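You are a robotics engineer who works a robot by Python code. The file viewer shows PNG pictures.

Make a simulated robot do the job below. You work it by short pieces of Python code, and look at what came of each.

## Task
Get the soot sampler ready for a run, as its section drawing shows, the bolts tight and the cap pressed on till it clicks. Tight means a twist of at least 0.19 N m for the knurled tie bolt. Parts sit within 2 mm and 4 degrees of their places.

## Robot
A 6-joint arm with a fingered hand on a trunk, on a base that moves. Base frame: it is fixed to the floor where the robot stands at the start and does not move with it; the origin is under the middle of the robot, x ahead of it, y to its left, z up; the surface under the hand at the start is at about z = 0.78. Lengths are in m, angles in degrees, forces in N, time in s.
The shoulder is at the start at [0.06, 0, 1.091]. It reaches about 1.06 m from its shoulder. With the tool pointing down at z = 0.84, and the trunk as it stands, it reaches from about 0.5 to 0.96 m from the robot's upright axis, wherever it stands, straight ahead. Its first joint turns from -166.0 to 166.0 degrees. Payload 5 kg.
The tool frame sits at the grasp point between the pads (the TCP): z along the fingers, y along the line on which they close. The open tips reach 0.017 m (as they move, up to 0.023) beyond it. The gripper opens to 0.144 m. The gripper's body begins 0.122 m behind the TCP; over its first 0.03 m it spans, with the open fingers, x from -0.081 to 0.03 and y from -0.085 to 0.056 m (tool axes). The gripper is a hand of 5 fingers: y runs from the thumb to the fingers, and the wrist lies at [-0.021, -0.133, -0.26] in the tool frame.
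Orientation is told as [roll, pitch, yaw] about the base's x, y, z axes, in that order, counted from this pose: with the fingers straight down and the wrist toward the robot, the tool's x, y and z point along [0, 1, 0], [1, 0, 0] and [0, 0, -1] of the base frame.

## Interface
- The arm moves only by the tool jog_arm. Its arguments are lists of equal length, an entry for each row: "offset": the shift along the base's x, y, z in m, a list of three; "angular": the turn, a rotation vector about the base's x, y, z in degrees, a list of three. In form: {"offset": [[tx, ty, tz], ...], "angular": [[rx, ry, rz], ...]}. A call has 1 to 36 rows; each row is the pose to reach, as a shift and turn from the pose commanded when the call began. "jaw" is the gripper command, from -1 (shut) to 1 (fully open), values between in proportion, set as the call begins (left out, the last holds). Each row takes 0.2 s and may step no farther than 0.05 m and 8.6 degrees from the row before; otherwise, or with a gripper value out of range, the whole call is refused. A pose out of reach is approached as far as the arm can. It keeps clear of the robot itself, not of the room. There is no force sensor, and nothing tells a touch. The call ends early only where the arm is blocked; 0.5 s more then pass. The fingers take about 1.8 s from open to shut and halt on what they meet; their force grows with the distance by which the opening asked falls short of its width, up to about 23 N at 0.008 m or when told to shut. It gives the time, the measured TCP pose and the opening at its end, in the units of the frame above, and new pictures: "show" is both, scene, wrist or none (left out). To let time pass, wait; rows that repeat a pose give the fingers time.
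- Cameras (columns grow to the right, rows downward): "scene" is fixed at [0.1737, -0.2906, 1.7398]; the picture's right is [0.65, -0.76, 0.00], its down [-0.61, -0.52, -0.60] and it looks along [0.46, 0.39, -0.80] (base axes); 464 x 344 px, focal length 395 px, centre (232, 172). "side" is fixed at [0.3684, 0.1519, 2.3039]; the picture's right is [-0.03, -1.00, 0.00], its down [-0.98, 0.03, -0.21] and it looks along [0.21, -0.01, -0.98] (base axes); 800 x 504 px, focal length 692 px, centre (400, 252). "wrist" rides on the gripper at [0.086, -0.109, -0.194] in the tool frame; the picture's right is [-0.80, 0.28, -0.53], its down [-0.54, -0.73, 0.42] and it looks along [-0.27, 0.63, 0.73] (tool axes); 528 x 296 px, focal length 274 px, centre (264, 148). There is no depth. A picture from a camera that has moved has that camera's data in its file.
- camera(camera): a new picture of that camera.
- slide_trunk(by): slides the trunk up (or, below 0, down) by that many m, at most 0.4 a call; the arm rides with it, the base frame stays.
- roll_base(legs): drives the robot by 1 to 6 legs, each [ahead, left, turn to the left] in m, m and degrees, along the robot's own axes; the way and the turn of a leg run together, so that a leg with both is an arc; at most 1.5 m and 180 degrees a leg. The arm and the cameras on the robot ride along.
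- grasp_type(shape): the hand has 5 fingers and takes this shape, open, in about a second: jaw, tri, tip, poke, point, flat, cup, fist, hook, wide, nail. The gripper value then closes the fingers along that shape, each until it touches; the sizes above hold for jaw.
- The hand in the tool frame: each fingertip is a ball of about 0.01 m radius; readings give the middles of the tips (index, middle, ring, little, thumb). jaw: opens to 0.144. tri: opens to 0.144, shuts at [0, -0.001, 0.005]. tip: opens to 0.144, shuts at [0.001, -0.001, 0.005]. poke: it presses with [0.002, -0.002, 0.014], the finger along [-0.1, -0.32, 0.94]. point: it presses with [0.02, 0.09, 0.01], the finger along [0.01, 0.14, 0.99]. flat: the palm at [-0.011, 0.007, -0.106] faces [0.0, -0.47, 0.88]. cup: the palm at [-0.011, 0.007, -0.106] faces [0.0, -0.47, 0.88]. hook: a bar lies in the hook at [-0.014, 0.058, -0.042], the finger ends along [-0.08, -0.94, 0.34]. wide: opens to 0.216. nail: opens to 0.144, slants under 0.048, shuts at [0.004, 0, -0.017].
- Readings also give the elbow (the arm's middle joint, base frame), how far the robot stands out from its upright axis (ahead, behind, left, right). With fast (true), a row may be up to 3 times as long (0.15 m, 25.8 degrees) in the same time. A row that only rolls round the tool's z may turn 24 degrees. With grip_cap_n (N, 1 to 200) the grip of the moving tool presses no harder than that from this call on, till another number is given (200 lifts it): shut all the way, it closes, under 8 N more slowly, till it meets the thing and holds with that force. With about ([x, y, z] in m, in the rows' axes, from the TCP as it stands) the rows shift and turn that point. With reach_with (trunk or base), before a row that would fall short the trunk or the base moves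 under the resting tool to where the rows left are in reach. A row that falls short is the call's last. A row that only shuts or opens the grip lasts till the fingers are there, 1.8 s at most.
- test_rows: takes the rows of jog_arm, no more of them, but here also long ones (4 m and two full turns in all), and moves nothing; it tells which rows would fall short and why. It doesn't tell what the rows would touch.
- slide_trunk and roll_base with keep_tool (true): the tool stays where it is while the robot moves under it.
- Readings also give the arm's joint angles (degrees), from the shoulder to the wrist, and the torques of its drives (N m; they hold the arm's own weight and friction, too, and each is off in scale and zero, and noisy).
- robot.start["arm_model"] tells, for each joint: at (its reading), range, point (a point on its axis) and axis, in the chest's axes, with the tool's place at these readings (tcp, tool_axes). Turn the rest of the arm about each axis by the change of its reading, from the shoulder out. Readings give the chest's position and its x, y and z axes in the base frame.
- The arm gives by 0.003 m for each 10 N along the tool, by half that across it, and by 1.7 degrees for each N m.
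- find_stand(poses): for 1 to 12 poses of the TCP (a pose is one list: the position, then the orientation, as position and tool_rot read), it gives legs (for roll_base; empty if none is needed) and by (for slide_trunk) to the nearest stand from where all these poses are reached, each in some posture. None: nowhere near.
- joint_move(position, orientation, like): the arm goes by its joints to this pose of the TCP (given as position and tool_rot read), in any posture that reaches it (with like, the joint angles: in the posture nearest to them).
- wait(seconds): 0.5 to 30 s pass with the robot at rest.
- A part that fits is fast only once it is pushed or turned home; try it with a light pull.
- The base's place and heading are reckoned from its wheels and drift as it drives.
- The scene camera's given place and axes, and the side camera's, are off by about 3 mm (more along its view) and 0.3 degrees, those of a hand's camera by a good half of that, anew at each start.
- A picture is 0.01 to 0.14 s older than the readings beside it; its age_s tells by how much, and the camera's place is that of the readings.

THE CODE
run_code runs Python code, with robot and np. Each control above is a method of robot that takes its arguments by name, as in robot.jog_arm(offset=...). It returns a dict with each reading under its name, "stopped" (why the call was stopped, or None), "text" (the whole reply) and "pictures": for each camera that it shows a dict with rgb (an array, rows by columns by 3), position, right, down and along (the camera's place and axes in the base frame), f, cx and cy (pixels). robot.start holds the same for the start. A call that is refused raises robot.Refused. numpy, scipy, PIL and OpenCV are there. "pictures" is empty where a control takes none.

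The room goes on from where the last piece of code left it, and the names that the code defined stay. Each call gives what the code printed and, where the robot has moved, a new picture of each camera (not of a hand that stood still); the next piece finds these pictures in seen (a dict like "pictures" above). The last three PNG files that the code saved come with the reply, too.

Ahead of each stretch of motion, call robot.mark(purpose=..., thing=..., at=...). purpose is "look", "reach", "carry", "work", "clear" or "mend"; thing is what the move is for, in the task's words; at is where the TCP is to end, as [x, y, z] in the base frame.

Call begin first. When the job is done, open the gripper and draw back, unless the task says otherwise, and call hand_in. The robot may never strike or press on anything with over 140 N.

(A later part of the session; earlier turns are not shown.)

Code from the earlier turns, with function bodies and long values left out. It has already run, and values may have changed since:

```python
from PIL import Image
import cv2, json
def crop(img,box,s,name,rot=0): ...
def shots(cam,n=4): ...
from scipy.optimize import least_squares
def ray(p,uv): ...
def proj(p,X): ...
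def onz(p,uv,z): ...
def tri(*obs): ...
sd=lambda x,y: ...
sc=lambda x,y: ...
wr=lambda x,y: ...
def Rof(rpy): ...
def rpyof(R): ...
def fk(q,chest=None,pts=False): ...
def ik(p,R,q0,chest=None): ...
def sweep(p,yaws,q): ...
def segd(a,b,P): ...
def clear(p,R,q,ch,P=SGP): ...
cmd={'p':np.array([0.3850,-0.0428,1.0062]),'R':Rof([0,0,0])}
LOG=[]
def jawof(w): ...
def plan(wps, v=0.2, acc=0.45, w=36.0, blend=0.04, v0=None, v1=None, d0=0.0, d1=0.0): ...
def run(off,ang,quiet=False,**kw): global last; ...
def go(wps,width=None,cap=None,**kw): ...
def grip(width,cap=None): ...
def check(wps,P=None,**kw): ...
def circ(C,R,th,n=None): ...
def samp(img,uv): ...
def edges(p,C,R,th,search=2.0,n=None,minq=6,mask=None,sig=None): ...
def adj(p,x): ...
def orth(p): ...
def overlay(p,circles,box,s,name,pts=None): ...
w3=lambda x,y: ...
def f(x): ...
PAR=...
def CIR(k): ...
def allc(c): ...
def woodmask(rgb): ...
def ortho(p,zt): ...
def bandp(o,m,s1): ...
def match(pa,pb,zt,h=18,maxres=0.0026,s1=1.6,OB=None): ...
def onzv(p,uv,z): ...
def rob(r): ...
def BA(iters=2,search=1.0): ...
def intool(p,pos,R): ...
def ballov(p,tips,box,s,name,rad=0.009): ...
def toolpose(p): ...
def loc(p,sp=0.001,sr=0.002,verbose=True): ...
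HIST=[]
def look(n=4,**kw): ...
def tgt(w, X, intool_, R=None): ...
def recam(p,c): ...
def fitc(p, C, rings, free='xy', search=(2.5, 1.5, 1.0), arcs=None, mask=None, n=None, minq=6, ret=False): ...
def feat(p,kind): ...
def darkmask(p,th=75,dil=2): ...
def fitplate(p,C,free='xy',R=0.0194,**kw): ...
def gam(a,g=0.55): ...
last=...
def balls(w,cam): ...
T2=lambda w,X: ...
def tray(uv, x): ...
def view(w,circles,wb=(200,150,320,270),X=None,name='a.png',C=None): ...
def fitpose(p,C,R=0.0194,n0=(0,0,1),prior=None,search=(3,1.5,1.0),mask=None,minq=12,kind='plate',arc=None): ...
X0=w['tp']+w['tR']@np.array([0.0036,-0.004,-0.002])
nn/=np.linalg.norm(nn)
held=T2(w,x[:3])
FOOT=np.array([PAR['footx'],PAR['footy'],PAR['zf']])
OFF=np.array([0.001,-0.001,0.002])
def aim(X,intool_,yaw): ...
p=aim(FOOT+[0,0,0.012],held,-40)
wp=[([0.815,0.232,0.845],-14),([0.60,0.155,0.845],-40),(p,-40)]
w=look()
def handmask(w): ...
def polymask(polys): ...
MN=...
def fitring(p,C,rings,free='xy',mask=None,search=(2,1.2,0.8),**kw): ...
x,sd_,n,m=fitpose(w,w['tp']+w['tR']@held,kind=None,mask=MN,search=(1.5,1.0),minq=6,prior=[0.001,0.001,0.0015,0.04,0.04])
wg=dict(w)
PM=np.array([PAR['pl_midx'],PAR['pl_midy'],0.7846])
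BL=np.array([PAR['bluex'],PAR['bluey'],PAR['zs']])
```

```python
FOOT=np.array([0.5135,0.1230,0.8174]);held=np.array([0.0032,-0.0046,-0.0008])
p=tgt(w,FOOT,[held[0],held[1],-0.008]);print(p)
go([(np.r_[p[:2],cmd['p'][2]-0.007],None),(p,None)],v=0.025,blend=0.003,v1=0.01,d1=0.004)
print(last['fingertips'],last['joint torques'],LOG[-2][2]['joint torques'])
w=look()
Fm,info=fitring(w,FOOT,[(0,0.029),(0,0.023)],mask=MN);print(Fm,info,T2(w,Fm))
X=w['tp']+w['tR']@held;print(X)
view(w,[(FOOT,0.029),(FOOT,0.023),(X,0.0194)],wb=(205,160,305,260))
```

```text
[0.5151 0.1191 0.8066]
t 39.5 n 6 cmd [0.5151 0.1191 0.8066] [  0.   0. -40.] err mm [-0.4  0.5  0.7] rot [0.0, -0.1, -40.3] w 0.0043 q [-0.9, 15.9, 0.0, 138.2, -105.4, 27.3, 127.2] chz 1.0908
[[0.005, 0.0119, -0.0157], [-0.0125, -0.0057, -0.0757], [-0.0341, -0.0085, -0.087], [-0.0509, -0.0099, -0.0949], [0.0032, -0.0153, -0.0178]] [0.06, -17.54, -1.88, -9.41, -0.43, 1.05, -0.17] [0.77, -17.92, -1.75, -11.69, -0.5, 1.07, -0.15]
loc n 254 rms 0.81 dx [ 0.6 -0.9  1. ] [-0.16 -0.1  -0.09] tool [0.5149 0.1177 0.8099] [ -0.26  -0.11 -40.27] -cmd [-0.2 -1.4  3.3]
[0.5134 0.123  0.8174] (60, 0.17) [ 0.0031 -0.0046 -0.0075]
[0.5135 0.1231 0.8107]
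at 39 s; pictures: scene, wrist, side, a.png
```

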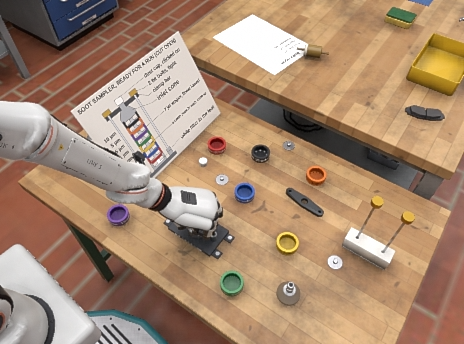

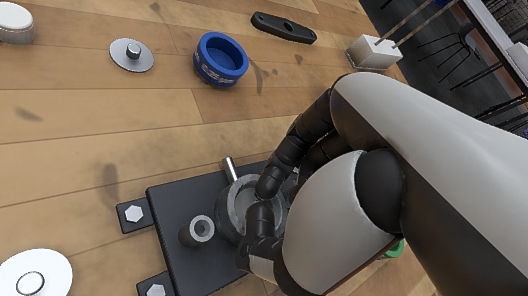

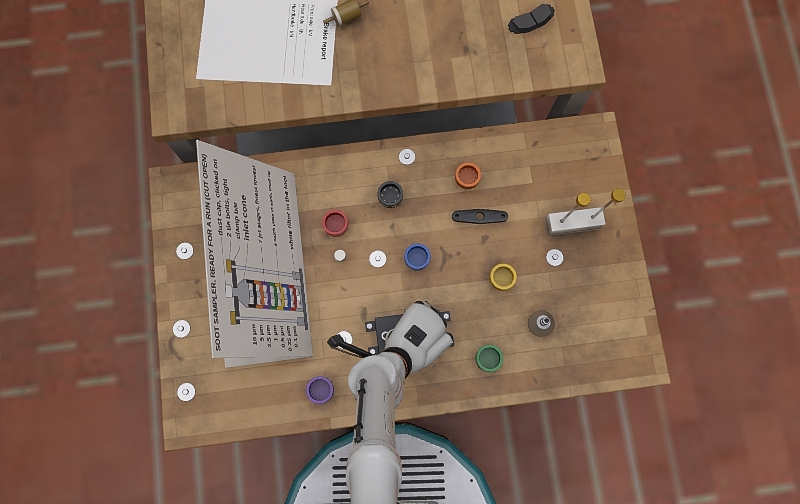

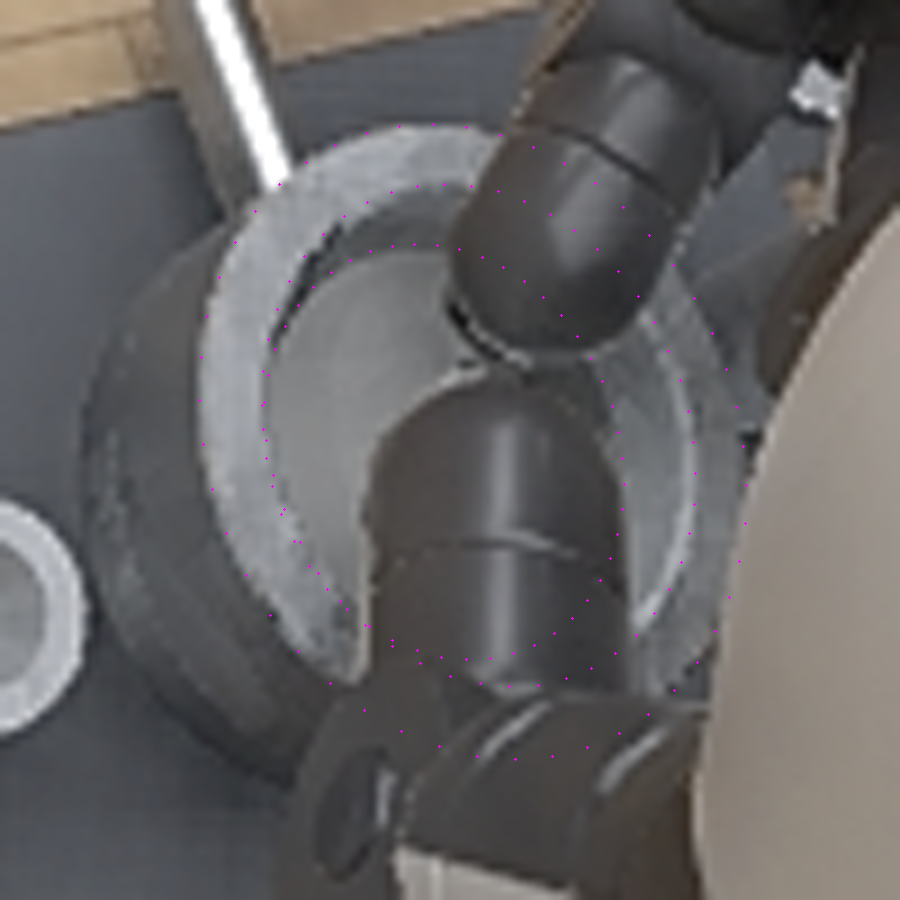

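```python
robot.mark(purpose='clear',thing='white filter',at=[0.515,0.119,0.85])
grip(0.012);print(last['joint torques'])
w=look()
view(w,[(FOOT,0.029),(FOOT,0.023)],wb=(205,160,305,260),name='b.png')
go([(cmd['p']+[0,0,0.035],None)],v=0.08)
print(last['fingertips'])
w=look()
view(w,[(FOOT,0.029),(FOOT,0.023),(FOOT-[0,0,0.0145],0.0194),(FOOT-[0,0,0.005],0.006)],wb=(190,170,290,270))
```

```text
t 40.8 n 1 cmd [0.5151 0.1191 0.8066] [  0.   0. -40.] err mm [-0.6  0.6  0.3] rot [-0.1, 0.2, -40.0] w 0.0115 q [-0.9, 15.9, 0.0, 138.3, -105.3, 27.2, 127.1] chz 1.0908
tips [0.004, 0.0144, -0.0166] [0.003, -0.0187, -0.0184]
[1.14, -17.97, -1.73, -10.73, -0.41, 1.17, -0.18]
loc n 250 rms 0.78 dx [-0.2 -0.1  0.4] [-0.25  0.08 -0.14] tool [0.5141 0.1182 0.8094] [ -0.27   0.02 -40.2 ] -cmd [-1.  -0.9  2.8]
t 42.1 n 4 cmd [0.5151 0.1191 0.8416] [  0.   0. -40.] err mm [-0.4 -0.   0.4] rot [-0.1, 0.1, -40.0] w 0.013 q [-0.8, 10.2, 0.0, 138.3, -92.2, 26.9, 112.9] chz 1.0907
[[0.0036, 0.0165, -0.0148], [-0.0115, -0.0051, -0.0708], [-0.0349, -0.0082, -0.0819], [-0.052, -0.0098, -0.091], [0.003, -0.0187, -0.0184]]
loc n 322 rms 0.8 dx [-0.1 -0.2  0.5] [-0.23  0.01 -0.06] tool [0.5147 0.1174 0.8436] [ -0.28  -0.01 -40.22] -cmd [-0.4 -1.7  2. ]
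at 42 s; pictures: scene, wrist, side, b.png, a.png
```

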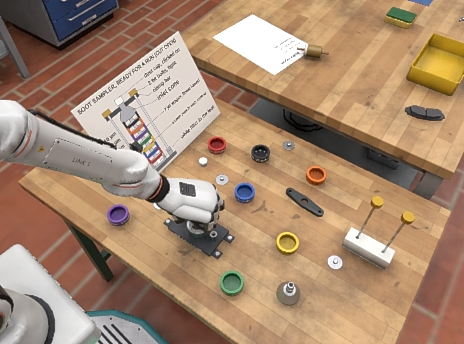

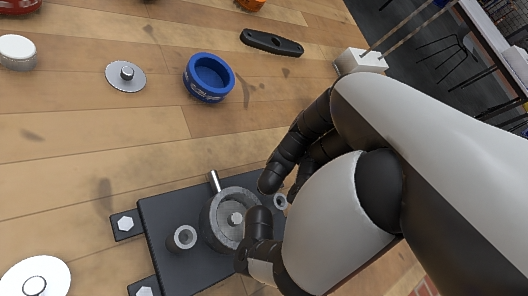

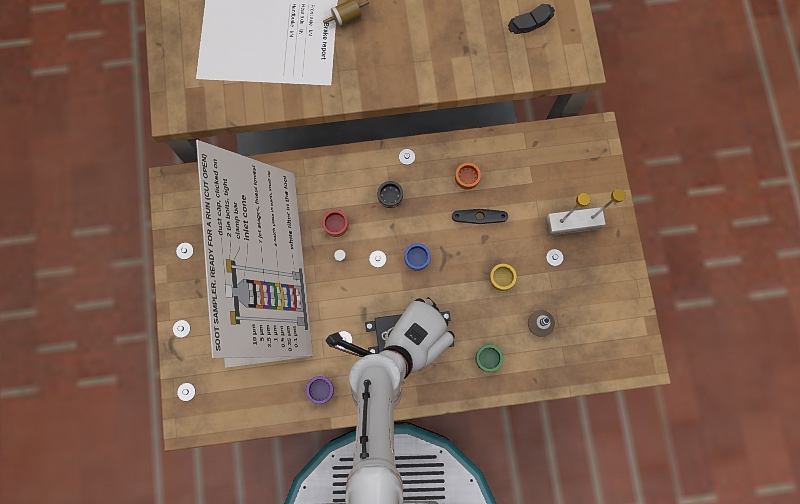

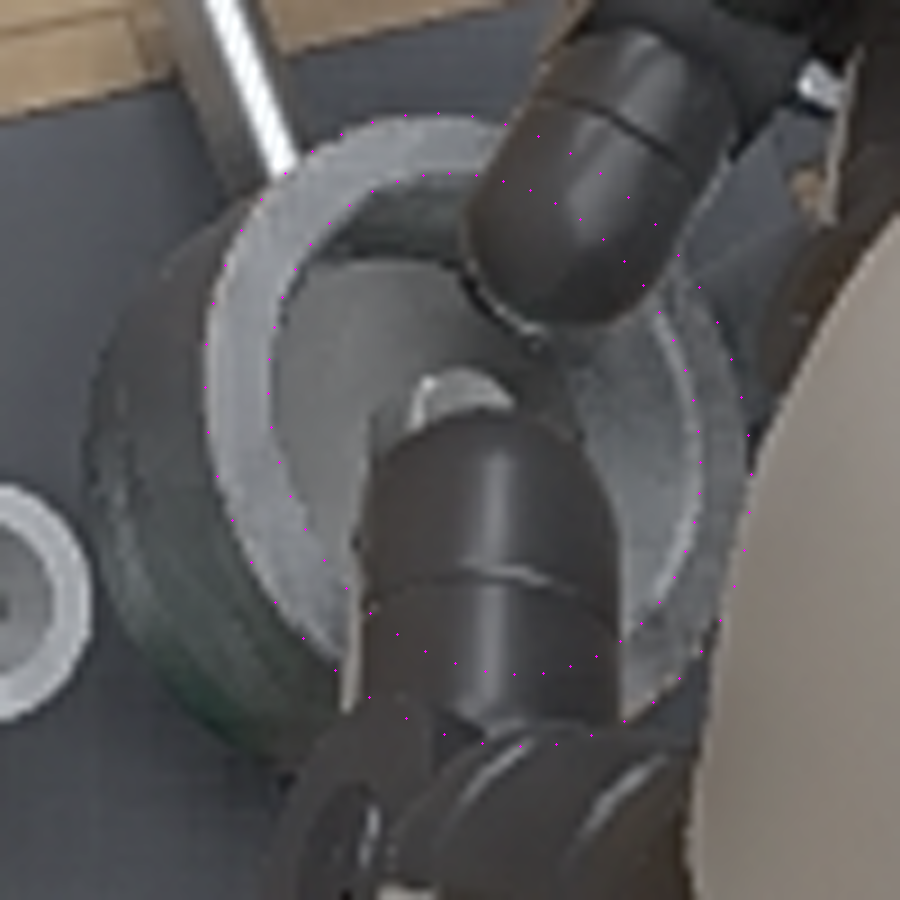

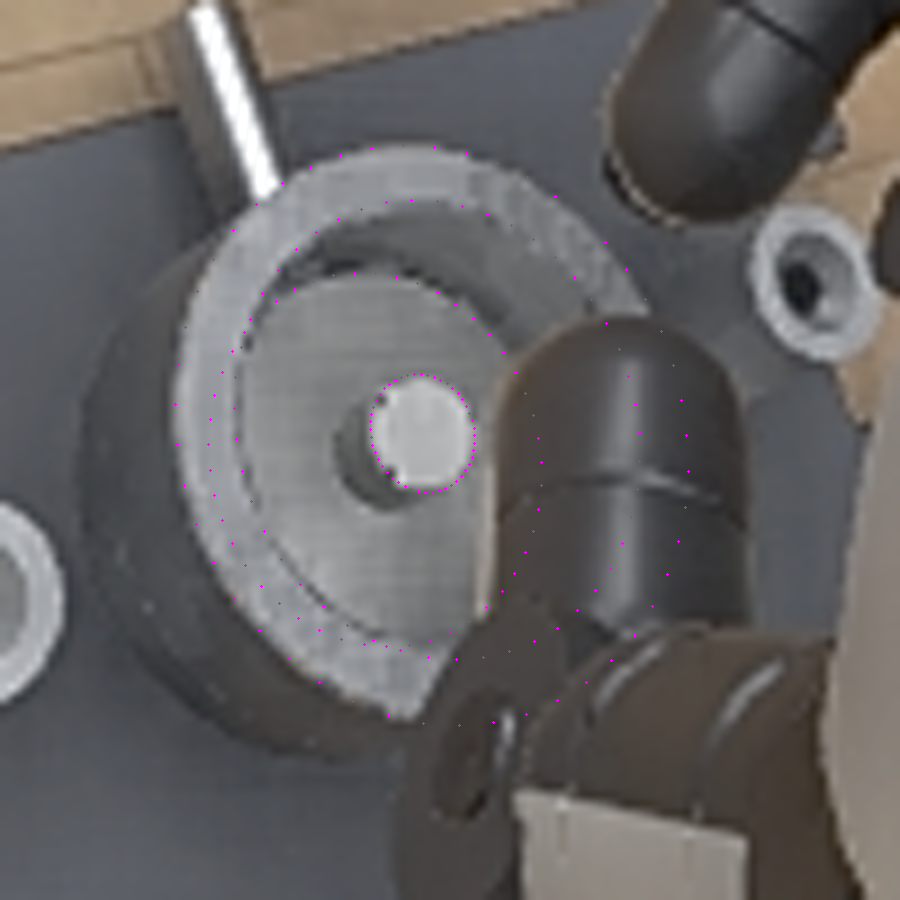

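```python
def stageC(k): return np.array([PAR[k+'x'],PAR[k+'y'],PAR['zs']])
robot.mark(purpose='reach',thing='red jet stage',at=[0.765,0.282,0.804])
OFF=np.array([0.0005,-0.0012,0.0021])
p=aim(stageC('red'),[0.0007,-0.002,0.038],-20)
wp=[([0.56,0.15,0.865],-38),([0.73,0.26,0.865],-22),(p,-20)]
check(wp,blend=0.05)
go(wp,width=0.058,cap=12,blend=0.05)
print(last['fingertips'])
w=look()
X,info=fitring(w,stageC('red'),[(0,0.029),(0,0.0225)],mask=darkmask(w,50));print(X,info,T2(w,X))
view(w,[(X,0.029),(X,0.0225)],wb=(180,150,320,290))
S=recam(shots('side',4),'S');C=recam(shots('scene',4),'C')
def stackview(S,C,circles,X,name='b.png'):
    u=proj(S,X).astype(int);a=overlay(S,circles,(u[0]-20,u[1]-20,u[0]+20,u[1]+20),20,None)
    u=proj(C,X).astype(int);b=overlay(C,circles,(u[0]-20,u[1]-20,u[0]+20,u[1]+20),20,None)
    Image.fromarray(np.hstack([a,b])).save(name)
stackview(S,C,[(FOOT,0.029),(FOOT,0.023),(FOOT-[0,0,0.005],0.006)],FOOT)
```

```text
rows 10 qmin [-12.  11.   0.  90. -91.  27.  65.] qmax [ -1.  40.   0. 137. -56.  29. 111.] maxstep [2. 5. 0. 7. 6. 1. 7.] clear [0.128 0.065 0.044]
every row is in reach
fingertips at the last pose, as now bent (base frame): [[0.783, 0.28, 0.859], [0.757, 0.272, 0.915], [0.746, 0.252, 0.925], [0.739, 0.237, 0.935], [0.75, 0.291, 0.862]]
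t 44.7 n 10 cmd [0.7657 0.282  0.8443] [  0.   0. -20.] err mm [-0.7 -0.3 -0.5] rot [-0.3, 0.3, -20.1] w 0.0582 q [-12.1, 39.6, 0.0, 90.3, -55.4, 29.8, 64.0] chz 1.0898
[[0.0003, 0.0385, -0.0072], [-0.0117, -0.0065, -0.0668], [-0.035, -0.0098, -0.0776], [-0.0521, -0.0121, -0.0878], [0.0001, -0.0396, -0.0084]]
loc n 48 rms 0.82 dx [-1.1 -0.2  1.1] [-0.19 -0.09 -0.09] tool [0.7645 0.2809 0.8452] [ -0.47   0.12 -20.18] -cmd [-1.2 -1.1  0.9]
[0.764  0.2819 0.8084] (126, 0.24) [ 0.0011 -0.0007  0.0368]
at 45 s; pictures: scene, wrist, side, a.png, b.png
```

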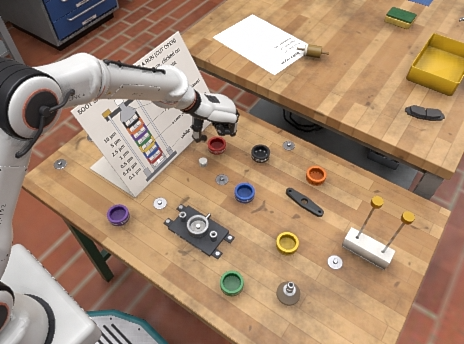

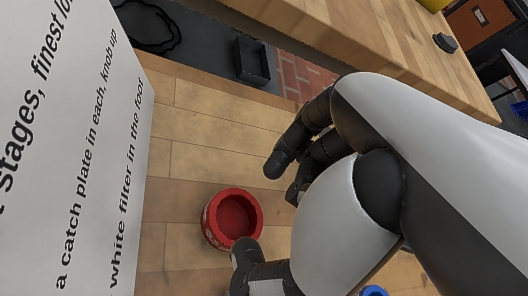

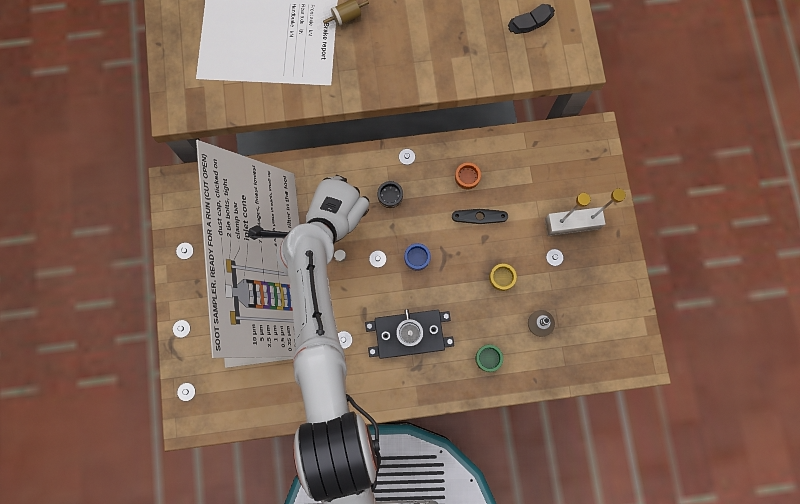

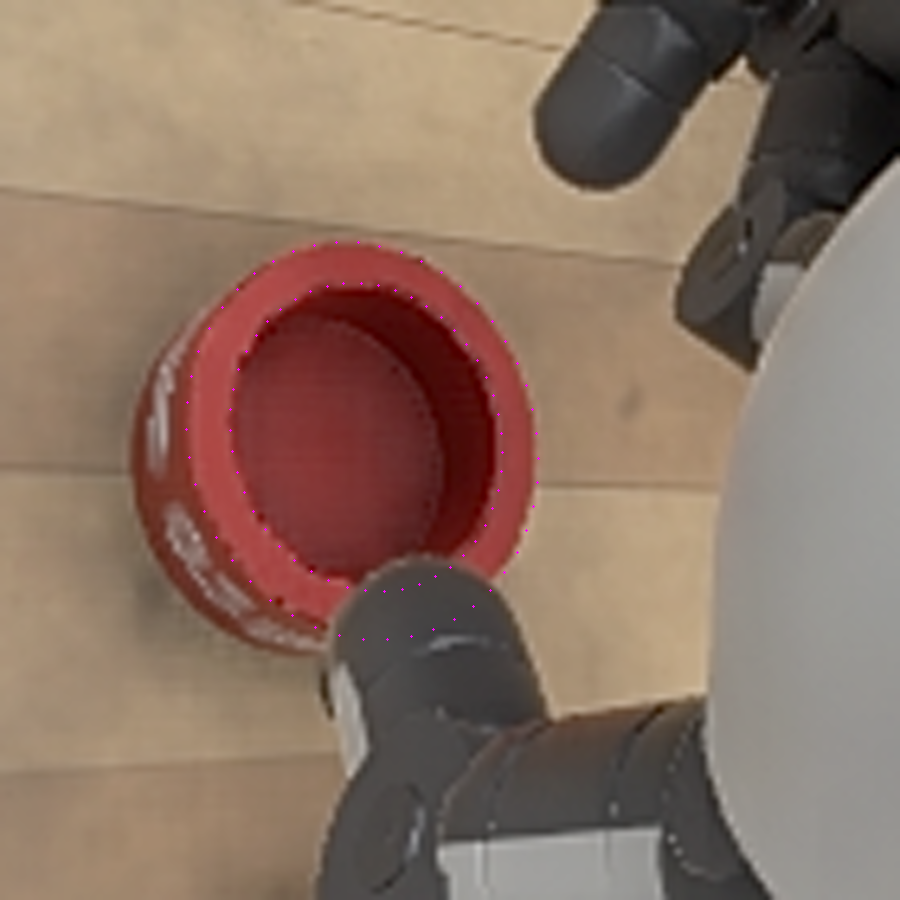

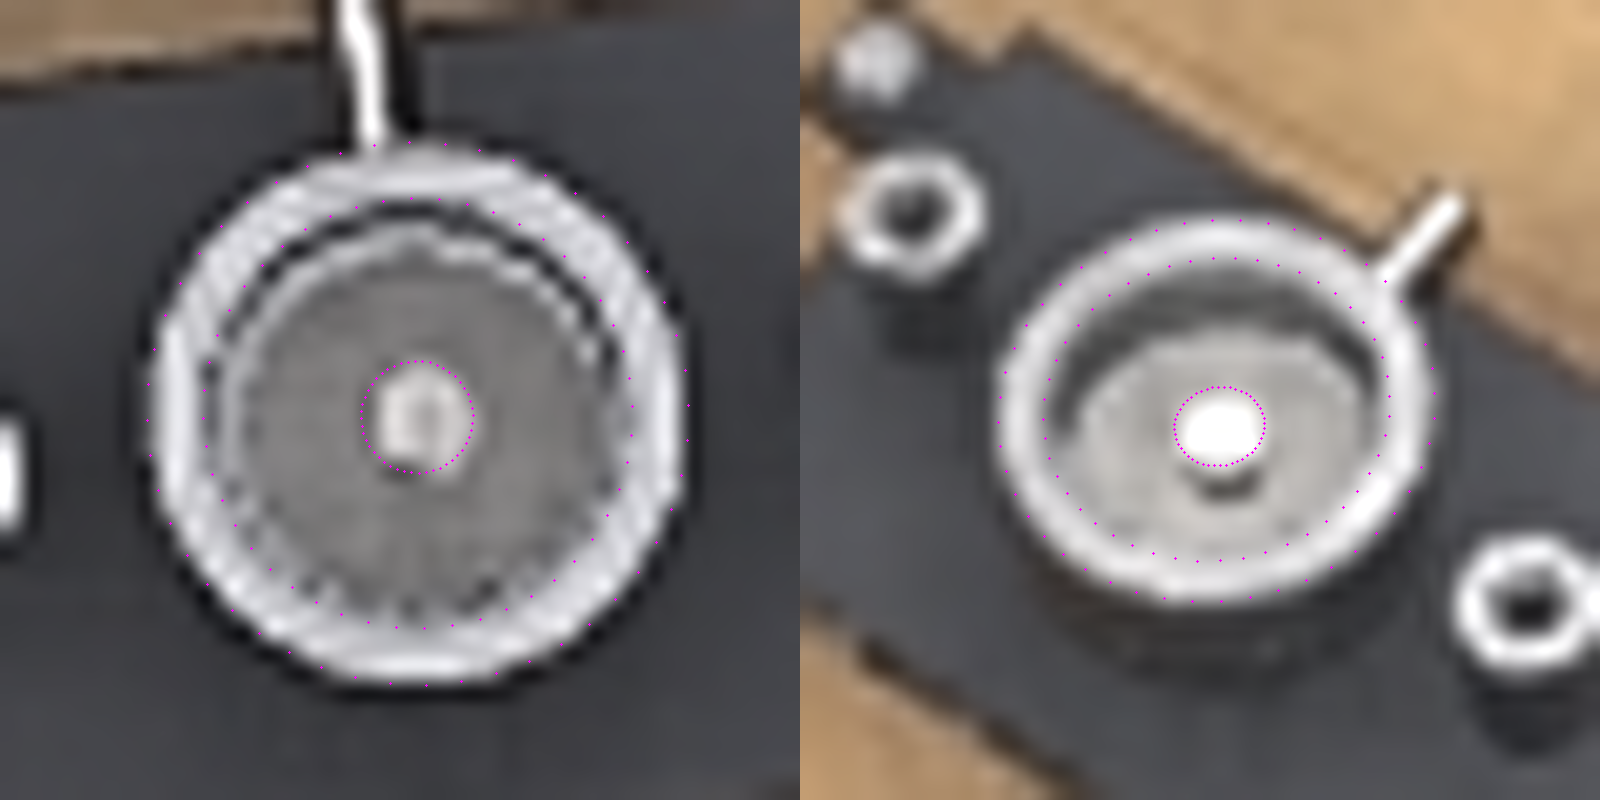

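```python
last=robot.grasp_type(shape='tip')
w=look()
def fitstage(w,C,mask=None,free='xy',**kw): return fitring(w,C,[(0,0.0288),(0,0.0224)],free=free,mask=darkmask(w,45) if mask is None else mask,**kw)
X,info=fitstage(w,X);print(X,info,T2(w,X),fitstage(w,X,free='xyz'))
GS=np.array([0.0007,-0.002,-0.003])
p=tgt(w,X,GS)
go([(np.r_[p[:2],cmd['p'][2]-0.012],None),(p,None)],width=0.072,v=0.04,blend=0.005,v1=0.02,d1=0.004)
print(last['fingertips'],last['joint torques'])
w=look()
X,info=fitstage(w,X);print(X,info,T2(w,X))
view(w,[(X,0.0288),(X,0.0224)],wb=(190,140,330,280))
```

```text
loc n 49 rms 0.89 dx [-1.2 -0.2  1. ] [-0.22 -0.13 -0.09] tool [0.7645 0.2806 0.8451] [ -0.42  -0.   -20.22] -cmd [-1.2 -1.4  0.8]
[0.7642 0.2822 0.8084] (167, 0.2) [ 0.0017 -0.0009  0.0367] (array([0.7647, 0.2813, 0.8067]), (176, 0.3))
t 47.3 n 6 cmd [0.767  0.2822 0.8047] [  0.   0. -20.] err mm [ 0.4 -0.1 -1.6] rot [-0.2, 0.2, -20.1] w 0.0714 q [-12.0, 43.6, 0.0, 89.9, -61.0, 27.0, 71.6] chz 1.0898
[[-0.0004, 0.0436, 0.0055], [-0.013, -0.0046, -0.0674], [-0.036, -0.0094, -0.0797], [-0.0521, -0.0121, -0.0878], [0.0, -0.0466, 0.0041]] [0.5, -33.6, -1.81, -14.95, -0.75, -0.55, -0.1]
loc n 29 rms 0.71 dx [-0.4 -0.2  0. ] [-0.07 -0.12 -0.04] tool [0.7664 0.2802 0.8061] [ -0.33   0.08 -20.09] -cmd [-0.6 -2.1  1.4]
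[0.7644 0.282  0.8084] (124, 0.27) [ 0.0011 -0.0025 -0.0024]
at 47 s; pictures: scene, wrist, side, a.png
```

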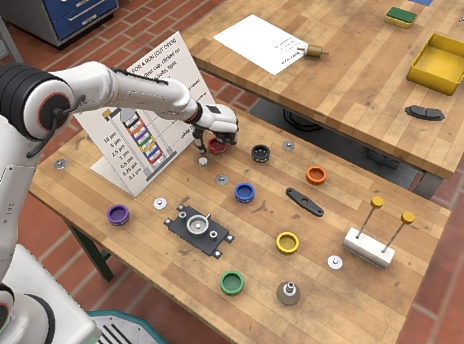

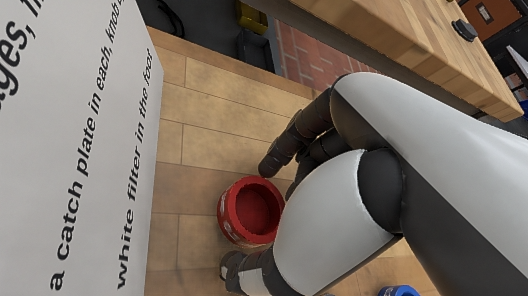

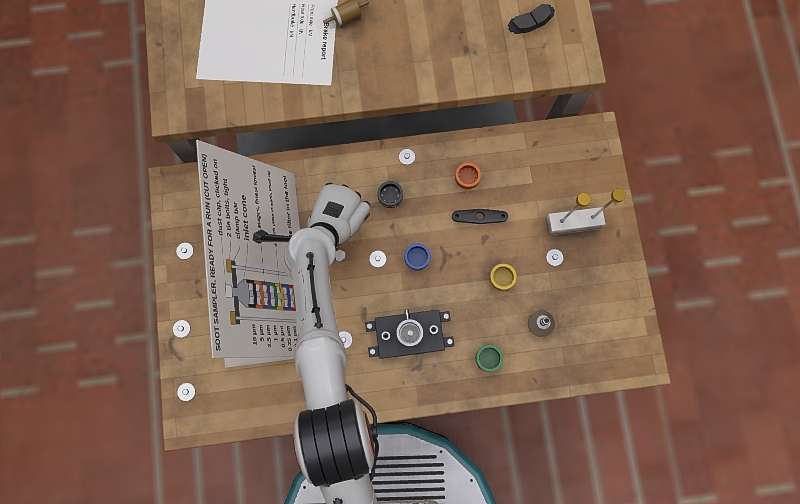

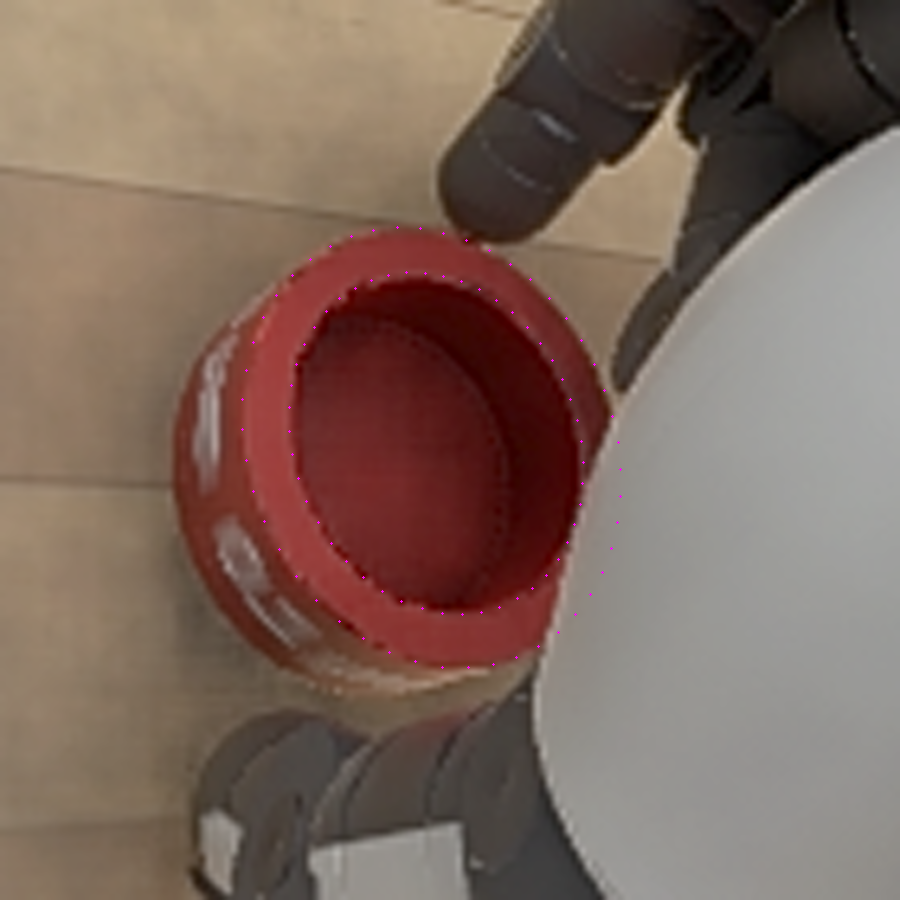

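```python
grip(0,cap=10)
w=look()
X,info=fitstage(w,X);print(X,info,T2(w,X));held=T2(w,X)
view(w,[(X,0.0288),(X,0.0224)],wb=(190,140,330,280))
```

```text
t 48.8 n 1 cmd [0.767  0.2822 0.8047] [  0.   0. -20.] err mm [ 0.3 -0.2 -1.8] rot [-0.2, 0.2, -20.2] w 0.0527 q [-12.0, 43.6, 0.0, 89.9, -61.0, 27.0, 71.6] chz 1.0897
tips [0.0003, 0.0352, 0.0057] [0.0002, -0.0388, 0.0032]
loc n 30 rms 0.75 dx [-0.3 -0.3  0.2] [-0.06 -0.08 -0.02] tool [0.7663 0.2801 0.806 ] [ -0.33   0.13 -20.1 ] -cmd [-0.7 -2.2  1.3]
[0.7635 0.282  0.8084] (119, 0.33) [ 0.0009 -0.0033 -0.0025]
at 49 s; pictures: scene, wrist, side, a.png
```

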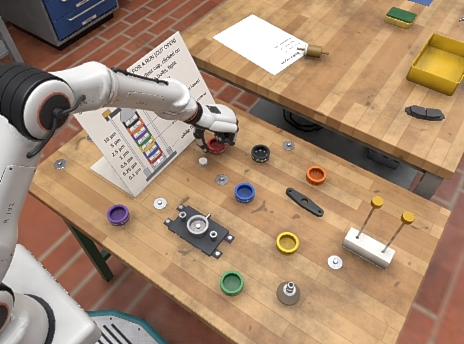

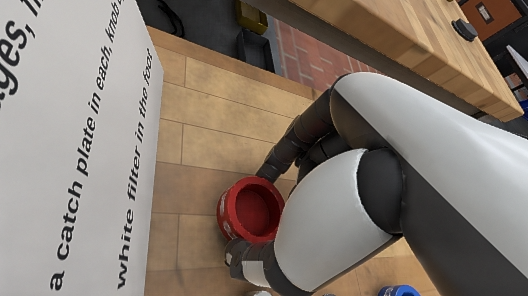

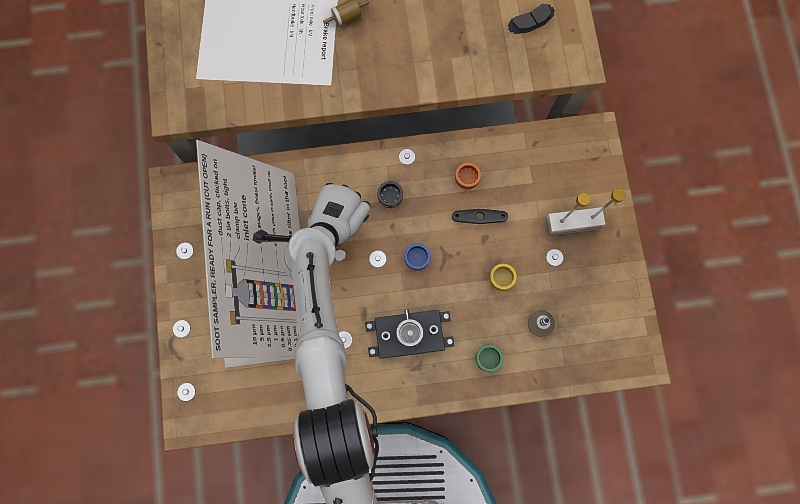

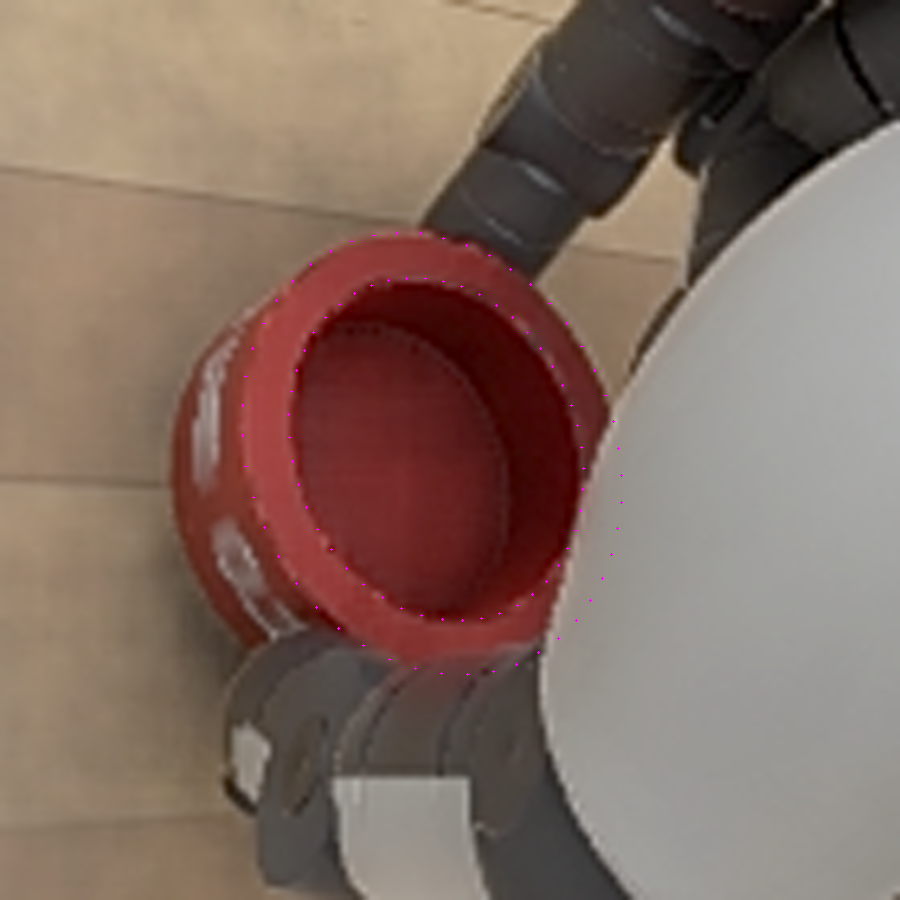

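```python
robot.mark(purpose='carry',thing='red jet stage',at=[0.514,0.121,0.835])
OFS=np.array([-0.0004,-0.0015,0.0025])
def aim(X,intool_,yaw,off=None): return np.array(X)-Rof([0,0,yaw])@np.array(intool_)-(OFF if off is None else off)
p=aim(FOOT+[0,0,0.036],held,-40,OFS)
wp=[(cmd['p']+[0,0,0.05],-22),([0.56,0.15,0.865],-40),(p,-40)]
check(wp,blend=0.035)
go(wp,blend=0.035,acc=0.35)
print(last['fingertips'])
w=look()
def lum(p):
    q=dict(p);g=p['rgb'].astype(float)@[0.299,0.587,0.114];g=np.sqrt(g+5)*16;q['rgb']=np.repeat(g[...,None],3,-1)/1.7;return q
def fitrings(p,C,rings,n0=(0,0),prior=(0.003,0.003,0.002,0.08,0.08),search=(2,1.2,0.8),mask=None,minq=5,q=None):
    q=lum(p) if q is None else q
    x=np.r_[C,n0].astype(float);x0=x.copy();sg=np.array(prior)
    nv=lambda x:np.array([x[3],x[4],1])/np.linalg.norm([x[3],x[4],1])
    for se in search:
        E=[]
        for rg in rings:
            dz,R=rg[:2];th=np.linspace(0,2*np.pi,100,endpoint=False)
            if len(rg)>2: th=th[np.abs((np.degrees(th)-rg[2]+180)%360-180)<=rg[3]]
            E.append((dz,R)+edges(q,x[:3]+nv(x)*dz,R,th,se,n=nv(x),mask=mask,minq=minq))
        E=[e for e in E if len(e[2])]
        def res(x): return np.concatenate([np.sum((proj(p,circ(x[:3]+nv(x)*dz,R,th,nv(x)))-uv)*N,1) for dz,R,th,uv,N in E])
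        s=least_squares(lambda x:np.r_[rob(res(x)/0.2)*0.5,(x-x0)/sg],x,x_scale=[.001]*3+[.05]*2);x=s.x
    p['_pts']=np.concatenate([e[3] for e in E]);r_=res(x);k=np.cumsum([0]+[len(e[2]) for e in E])
    return x[:3],nv(x),dict(n=len(r_),med=round(float(np.median(np.abs(r_))),2),bias=[round(float(np.median(r_[a:b])),2) for a,b in zip(k[:-1],k[1:])],sd=np.round(np.sqrt(np.diag(np.linalg.inv(s.jac.T@s.jac)))*[1e3,1e3,1e3,57,57],1).tolist())
MS=polymask([[(280,222),(284,208),(292,194),(310,170),(330,70),(528,70),(528,296),(220,296),(222,248),(230,238),(240,235),(250,239),(272,239)]])
RS=[(0,0.0286),(0,0.0222)]
X,n,info=fitrings(w,w['tp']+w['tR']@held,RS,mask=MS);print(X,np.degrees(n[:2]),info,T2(w,X))
wg=dict(w);wg['rgb']=gam(w['rgb'],0.8)
overlay(wg,[(X,0.0286,n),(X,0.0222,n),(X-n*0.021,0.0286,n),(FOOT,0.029)],(185,160,305,280),9,'a.png',w['_pts']);
```

```text
rows 11 qmin [-12.   9.   0.  90. -90.  27.  67.] qmax [ -1.  43.   0. 138. -57.  31. 110.] maxstep [2. 5. 0. 7. 5. 3. 7.] clear [0.112 0.049 0.028]
every row is in reach
fingertips at the last pose, as now bent (base frame): [[0.543, 0.099, 0.843], [0.504, 0.116, 0.923], [0.486, 0.101, 0.933], [0.475, 0.09, 0.942], [0.486, 0.147, 0.844]]
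t 51.8 n 12 cmd [0.5158 0.1217 0.8484] [  0.   0. -40.] err mm [-0.8 -0.3 -0. ] rot [-0.2, 0.0, -39.9] w 0.0518 q [-1.3, 9.3, 0.0, 138.3, -90.4, 27.4, 110.8] chz 1.0915
[[0.0003, 0.0356, 0.0063], [-0.0123, -0.0035, -0.0833], [-0.0345, -0.0068, -0.0926], [-0.0524, -0.008, -0.1012], [0.0002, -0.0388, 0.0032]]
loc n 339 rms 0.8 dx [ 0.6 -0.3 -0.4] [-0.17 -0.19 -0.03] tool [0.5149 0.1202 0.8494] [ -0.36  -0.2  -39.97] -cmd [-1.  -1.5  1. ]
[0.5132 0.1221 0.8498] [-0.1239  0.4961] {'n': 150, 'med': 0.26, 'bias': [-0.15, 0.15], 'sd': [0.1, 0.4, 0.5, 0.4, 0.4]} [ 0.0004 -0.0025 -0.0004]
at 52 s; pictures: scene, wrist, side, a.png
```

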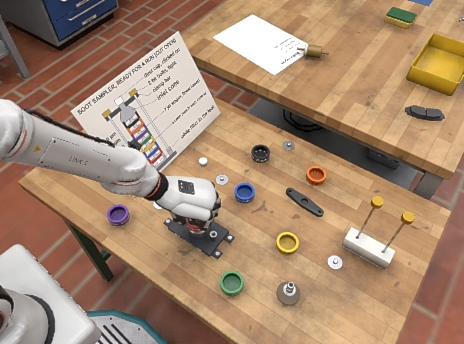

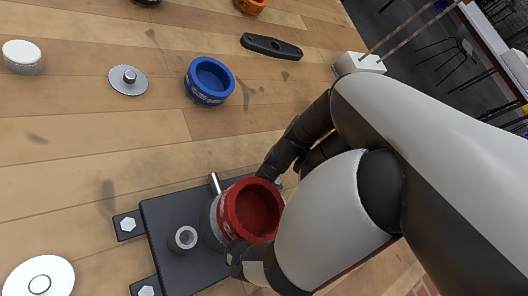

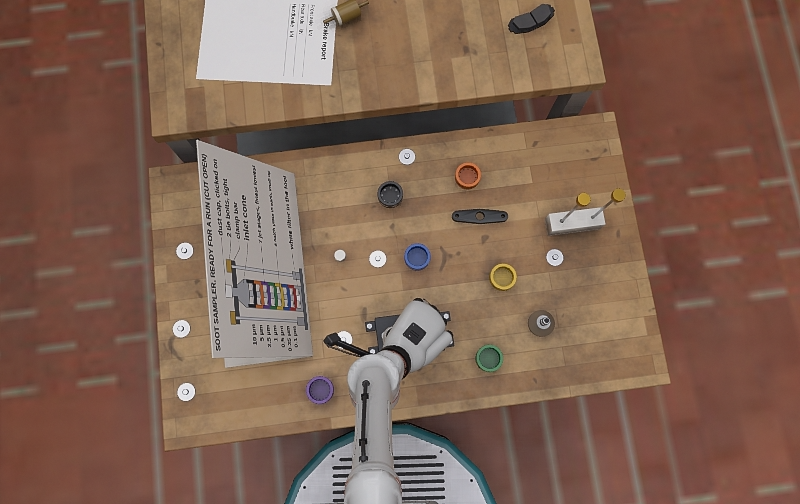

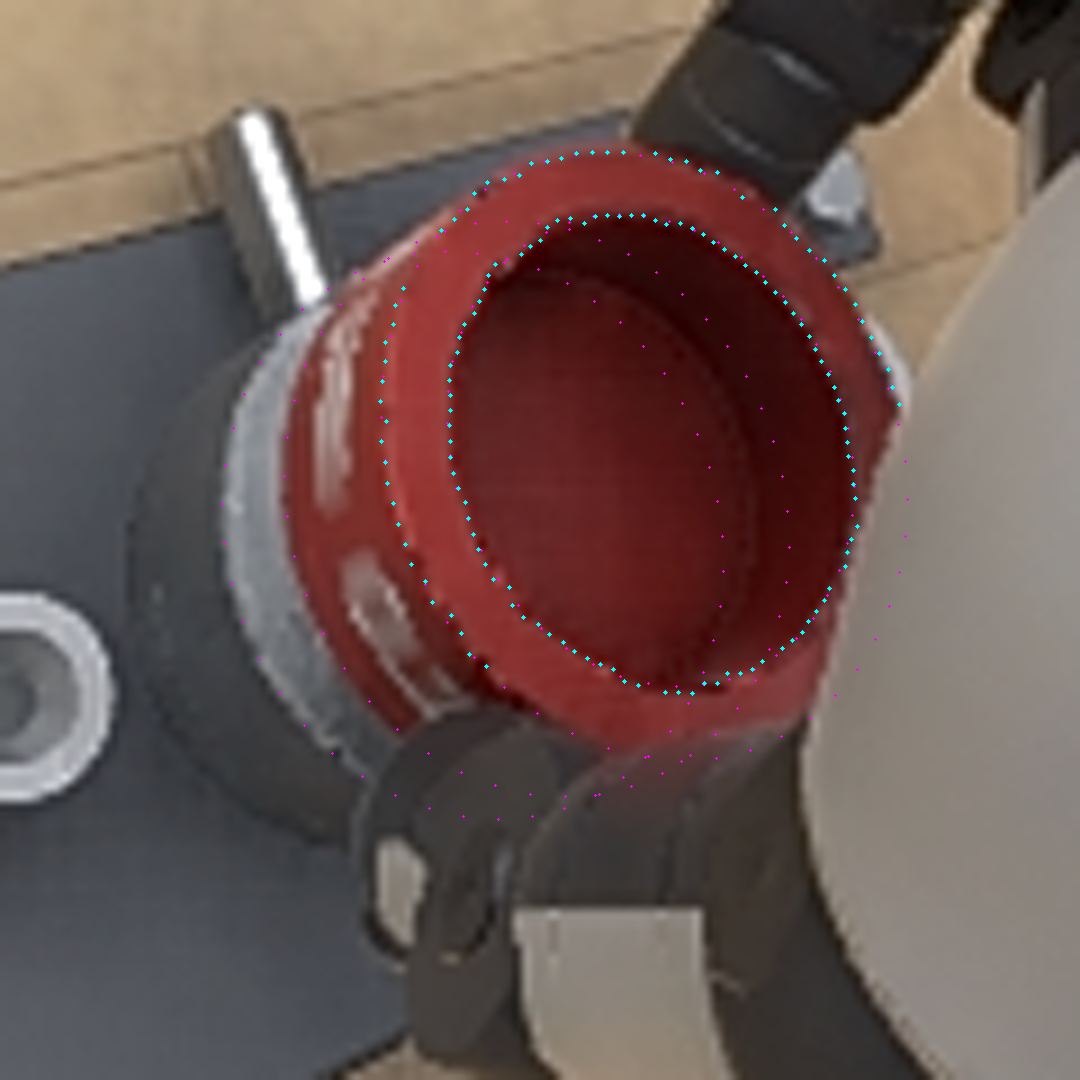

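```python
def fitR(p,C,R,mask,search=(1.5,1.0),q=None):
    q=lum(p) if q is None else q;x=np.r_[C[:2],R]
    for se in search:
        th,uv,N=edges(q,[x[0],x[1],C[2]],x[2],np.linspace(0,2*np.pi,120,endpoint=False),se,mask=mask,minq=5)
        s=least_squares(lambda x:np.sum((proj(p,circ([x[0],x[1],C[2]],x[2],th))-uv)*N,1),x,x_scale=0.001,loss='cauchy',f_scale=0.3);x=s.x
    return x,len(th),round(float(np.median(np.abs(s.fun))),2)
for i in (-4,-3,-2):
    h=HIST[i];print(i,h['tp'],[fitR(h,[0.7642,0.282,0.8084],R,MS if i>-4 else None) for R in(0.0286,0.0222)])
for h in (HIST[-2],HIST[-1]):
    X,n,info=fitrings(h,h['tp']+h['tR']@held,RS,mask=MS,prior=(0.003,0.003,1e-5,0.08,0.08));print(X,np.degrees(n[:2]),info,T2(h,X),np.degrees(h['tR'].T@n)[:2])
print(fitring(w,FOOT,[(0,0.029)],mask=MS,arcs=[(80,45)]),fitring(w,[0.5083,0.1749,0.8182],[(0,0.0092)]))
```

```text
-4 [0.7645 0.2806 0.8451] [(array([0.7643, 0.2821, 0.0287]), 116, 0.14), (array([0.7641, 0.2825, 0.0219]), 120, 0.14)]
-3 [0.7664 0.2802 0.8061] [(array([0.7644, 0.2821, 0.0287]), 74, 0.16), (array([0.7641, 0.2823, 0.0219]), 118, 0.14)]
-2 [0.7663 0.2801 0.806 ] [(array([0.7636, 0.282 , 0.0288]), 74, 0.22), (array([0.7632, 0.2823, 0.022 ]), 118, 0.2)]
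[0.7633 0.2823 0.8084] [ 0.6515 -0.3435] {'n': 152, 'med': 0.24, 'bias': [-0.23, 0.12], 'sd': [0.1, 0.1, 0.0, 0.4, 0.3]} [ 0.001  -0.0036 -0.0025] [-0.4285  0.5984]
[0.5127 0.1235 0.8519] [ 0.1216 -0.5496] {'n': 149, 'med': 0.27, 'bias': [-0.15, 0.21], 'sd': [0.1, 0.1, 0.0, 0.4, 0.2]} [ 0.0012 -0.0038 -0.0025] [-0.7023  0.6428]
(array([0.5134, 0.123 , 0.8174]), (23, 0.17)) (array([0.5083, 0.1749, 0.8182]), (90, 0.19))
at 52 s; pictures: none, as the robot has not moved
```

```python
RS=[(0,0.0287),(0,0.0219)]
FOOT=np.array([0.5134,0.1230,0.8174]);held=np.array([0.0011,-0.0037,-0.0025])
p=tgt(w,FOOT+[0,0,0.021],held);print(p)
go([(np.r_[p[:2],cmd['p'][2]-0.005],None),(p,None)],v=0.02,blend=0.002,v1=0.008,d1=0.006)
print(last['fingertips'],last['joint torques'],LOG[-2][2]['joint torques'])
w=look()
X,n,info=fitrings(w,w['tp']+w['tR']@held,RS,mask=MS,prior=(0.003,0.003,1e-5,0.08,0.08));print(X,np.degrees(n[:2]),info,T2(w,X))
wg=dict(w);wg['rgb']=gam(w['rgb'],0.8)
overlay(wg,[(X,0.0287,n),(X,0.0219,n),(FOOT,0.029)],(185,160,305,280),9,'a.png');
```

```text
[0.5165 0.1213 0.8349]
t 53.4 n 6 cmd [0.5165 0.1213 0.8349] [  0.   0. -40.] err mm [-0.  -0.5 -0.5] rot [-0.2, 0.0, -39.9] w 0.0517 q [-1.3, 11.5, 0.0, 138.2, -94.7, 27.2, 115.6] chz 1.0915
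[[0.0011, 0.0347, 0.0064], [-0.0123, -0.0035, -0.0833], [-0.0345, -0.0068, -0.0926], [-0.0524, -0.008, -0.1012], [0.0013, -0.0392, 0.0042]] [0.19, -19.39, -1.76, -13.0, -0.62, 0.83, -0.09] [0.11, -18.85, -1.73, -13.08, -0.7, 0.82, -0.06]
loc n 322 rms 0.78 dx [-0.2 -0.6  0. ] [-0.18  0.06 -0.19] tool [0.5159 0.1198 0.8368] [ -0.44  -0.14 -39.99] -cmd [-0.6 -1.5  1.9]
[0.5141 0.1236 0.8393] [0.075  0.3016] {'n': 138, 'med': 0.21, 'bias': [-0.05, -0.05], 'sd': [0.1, 0.1, 0.0, 0.4, 0.2]} [ 0.0018 -0.0038 -0.0025]
at 53 s; pictures: scene, wrist, side, a.png
```

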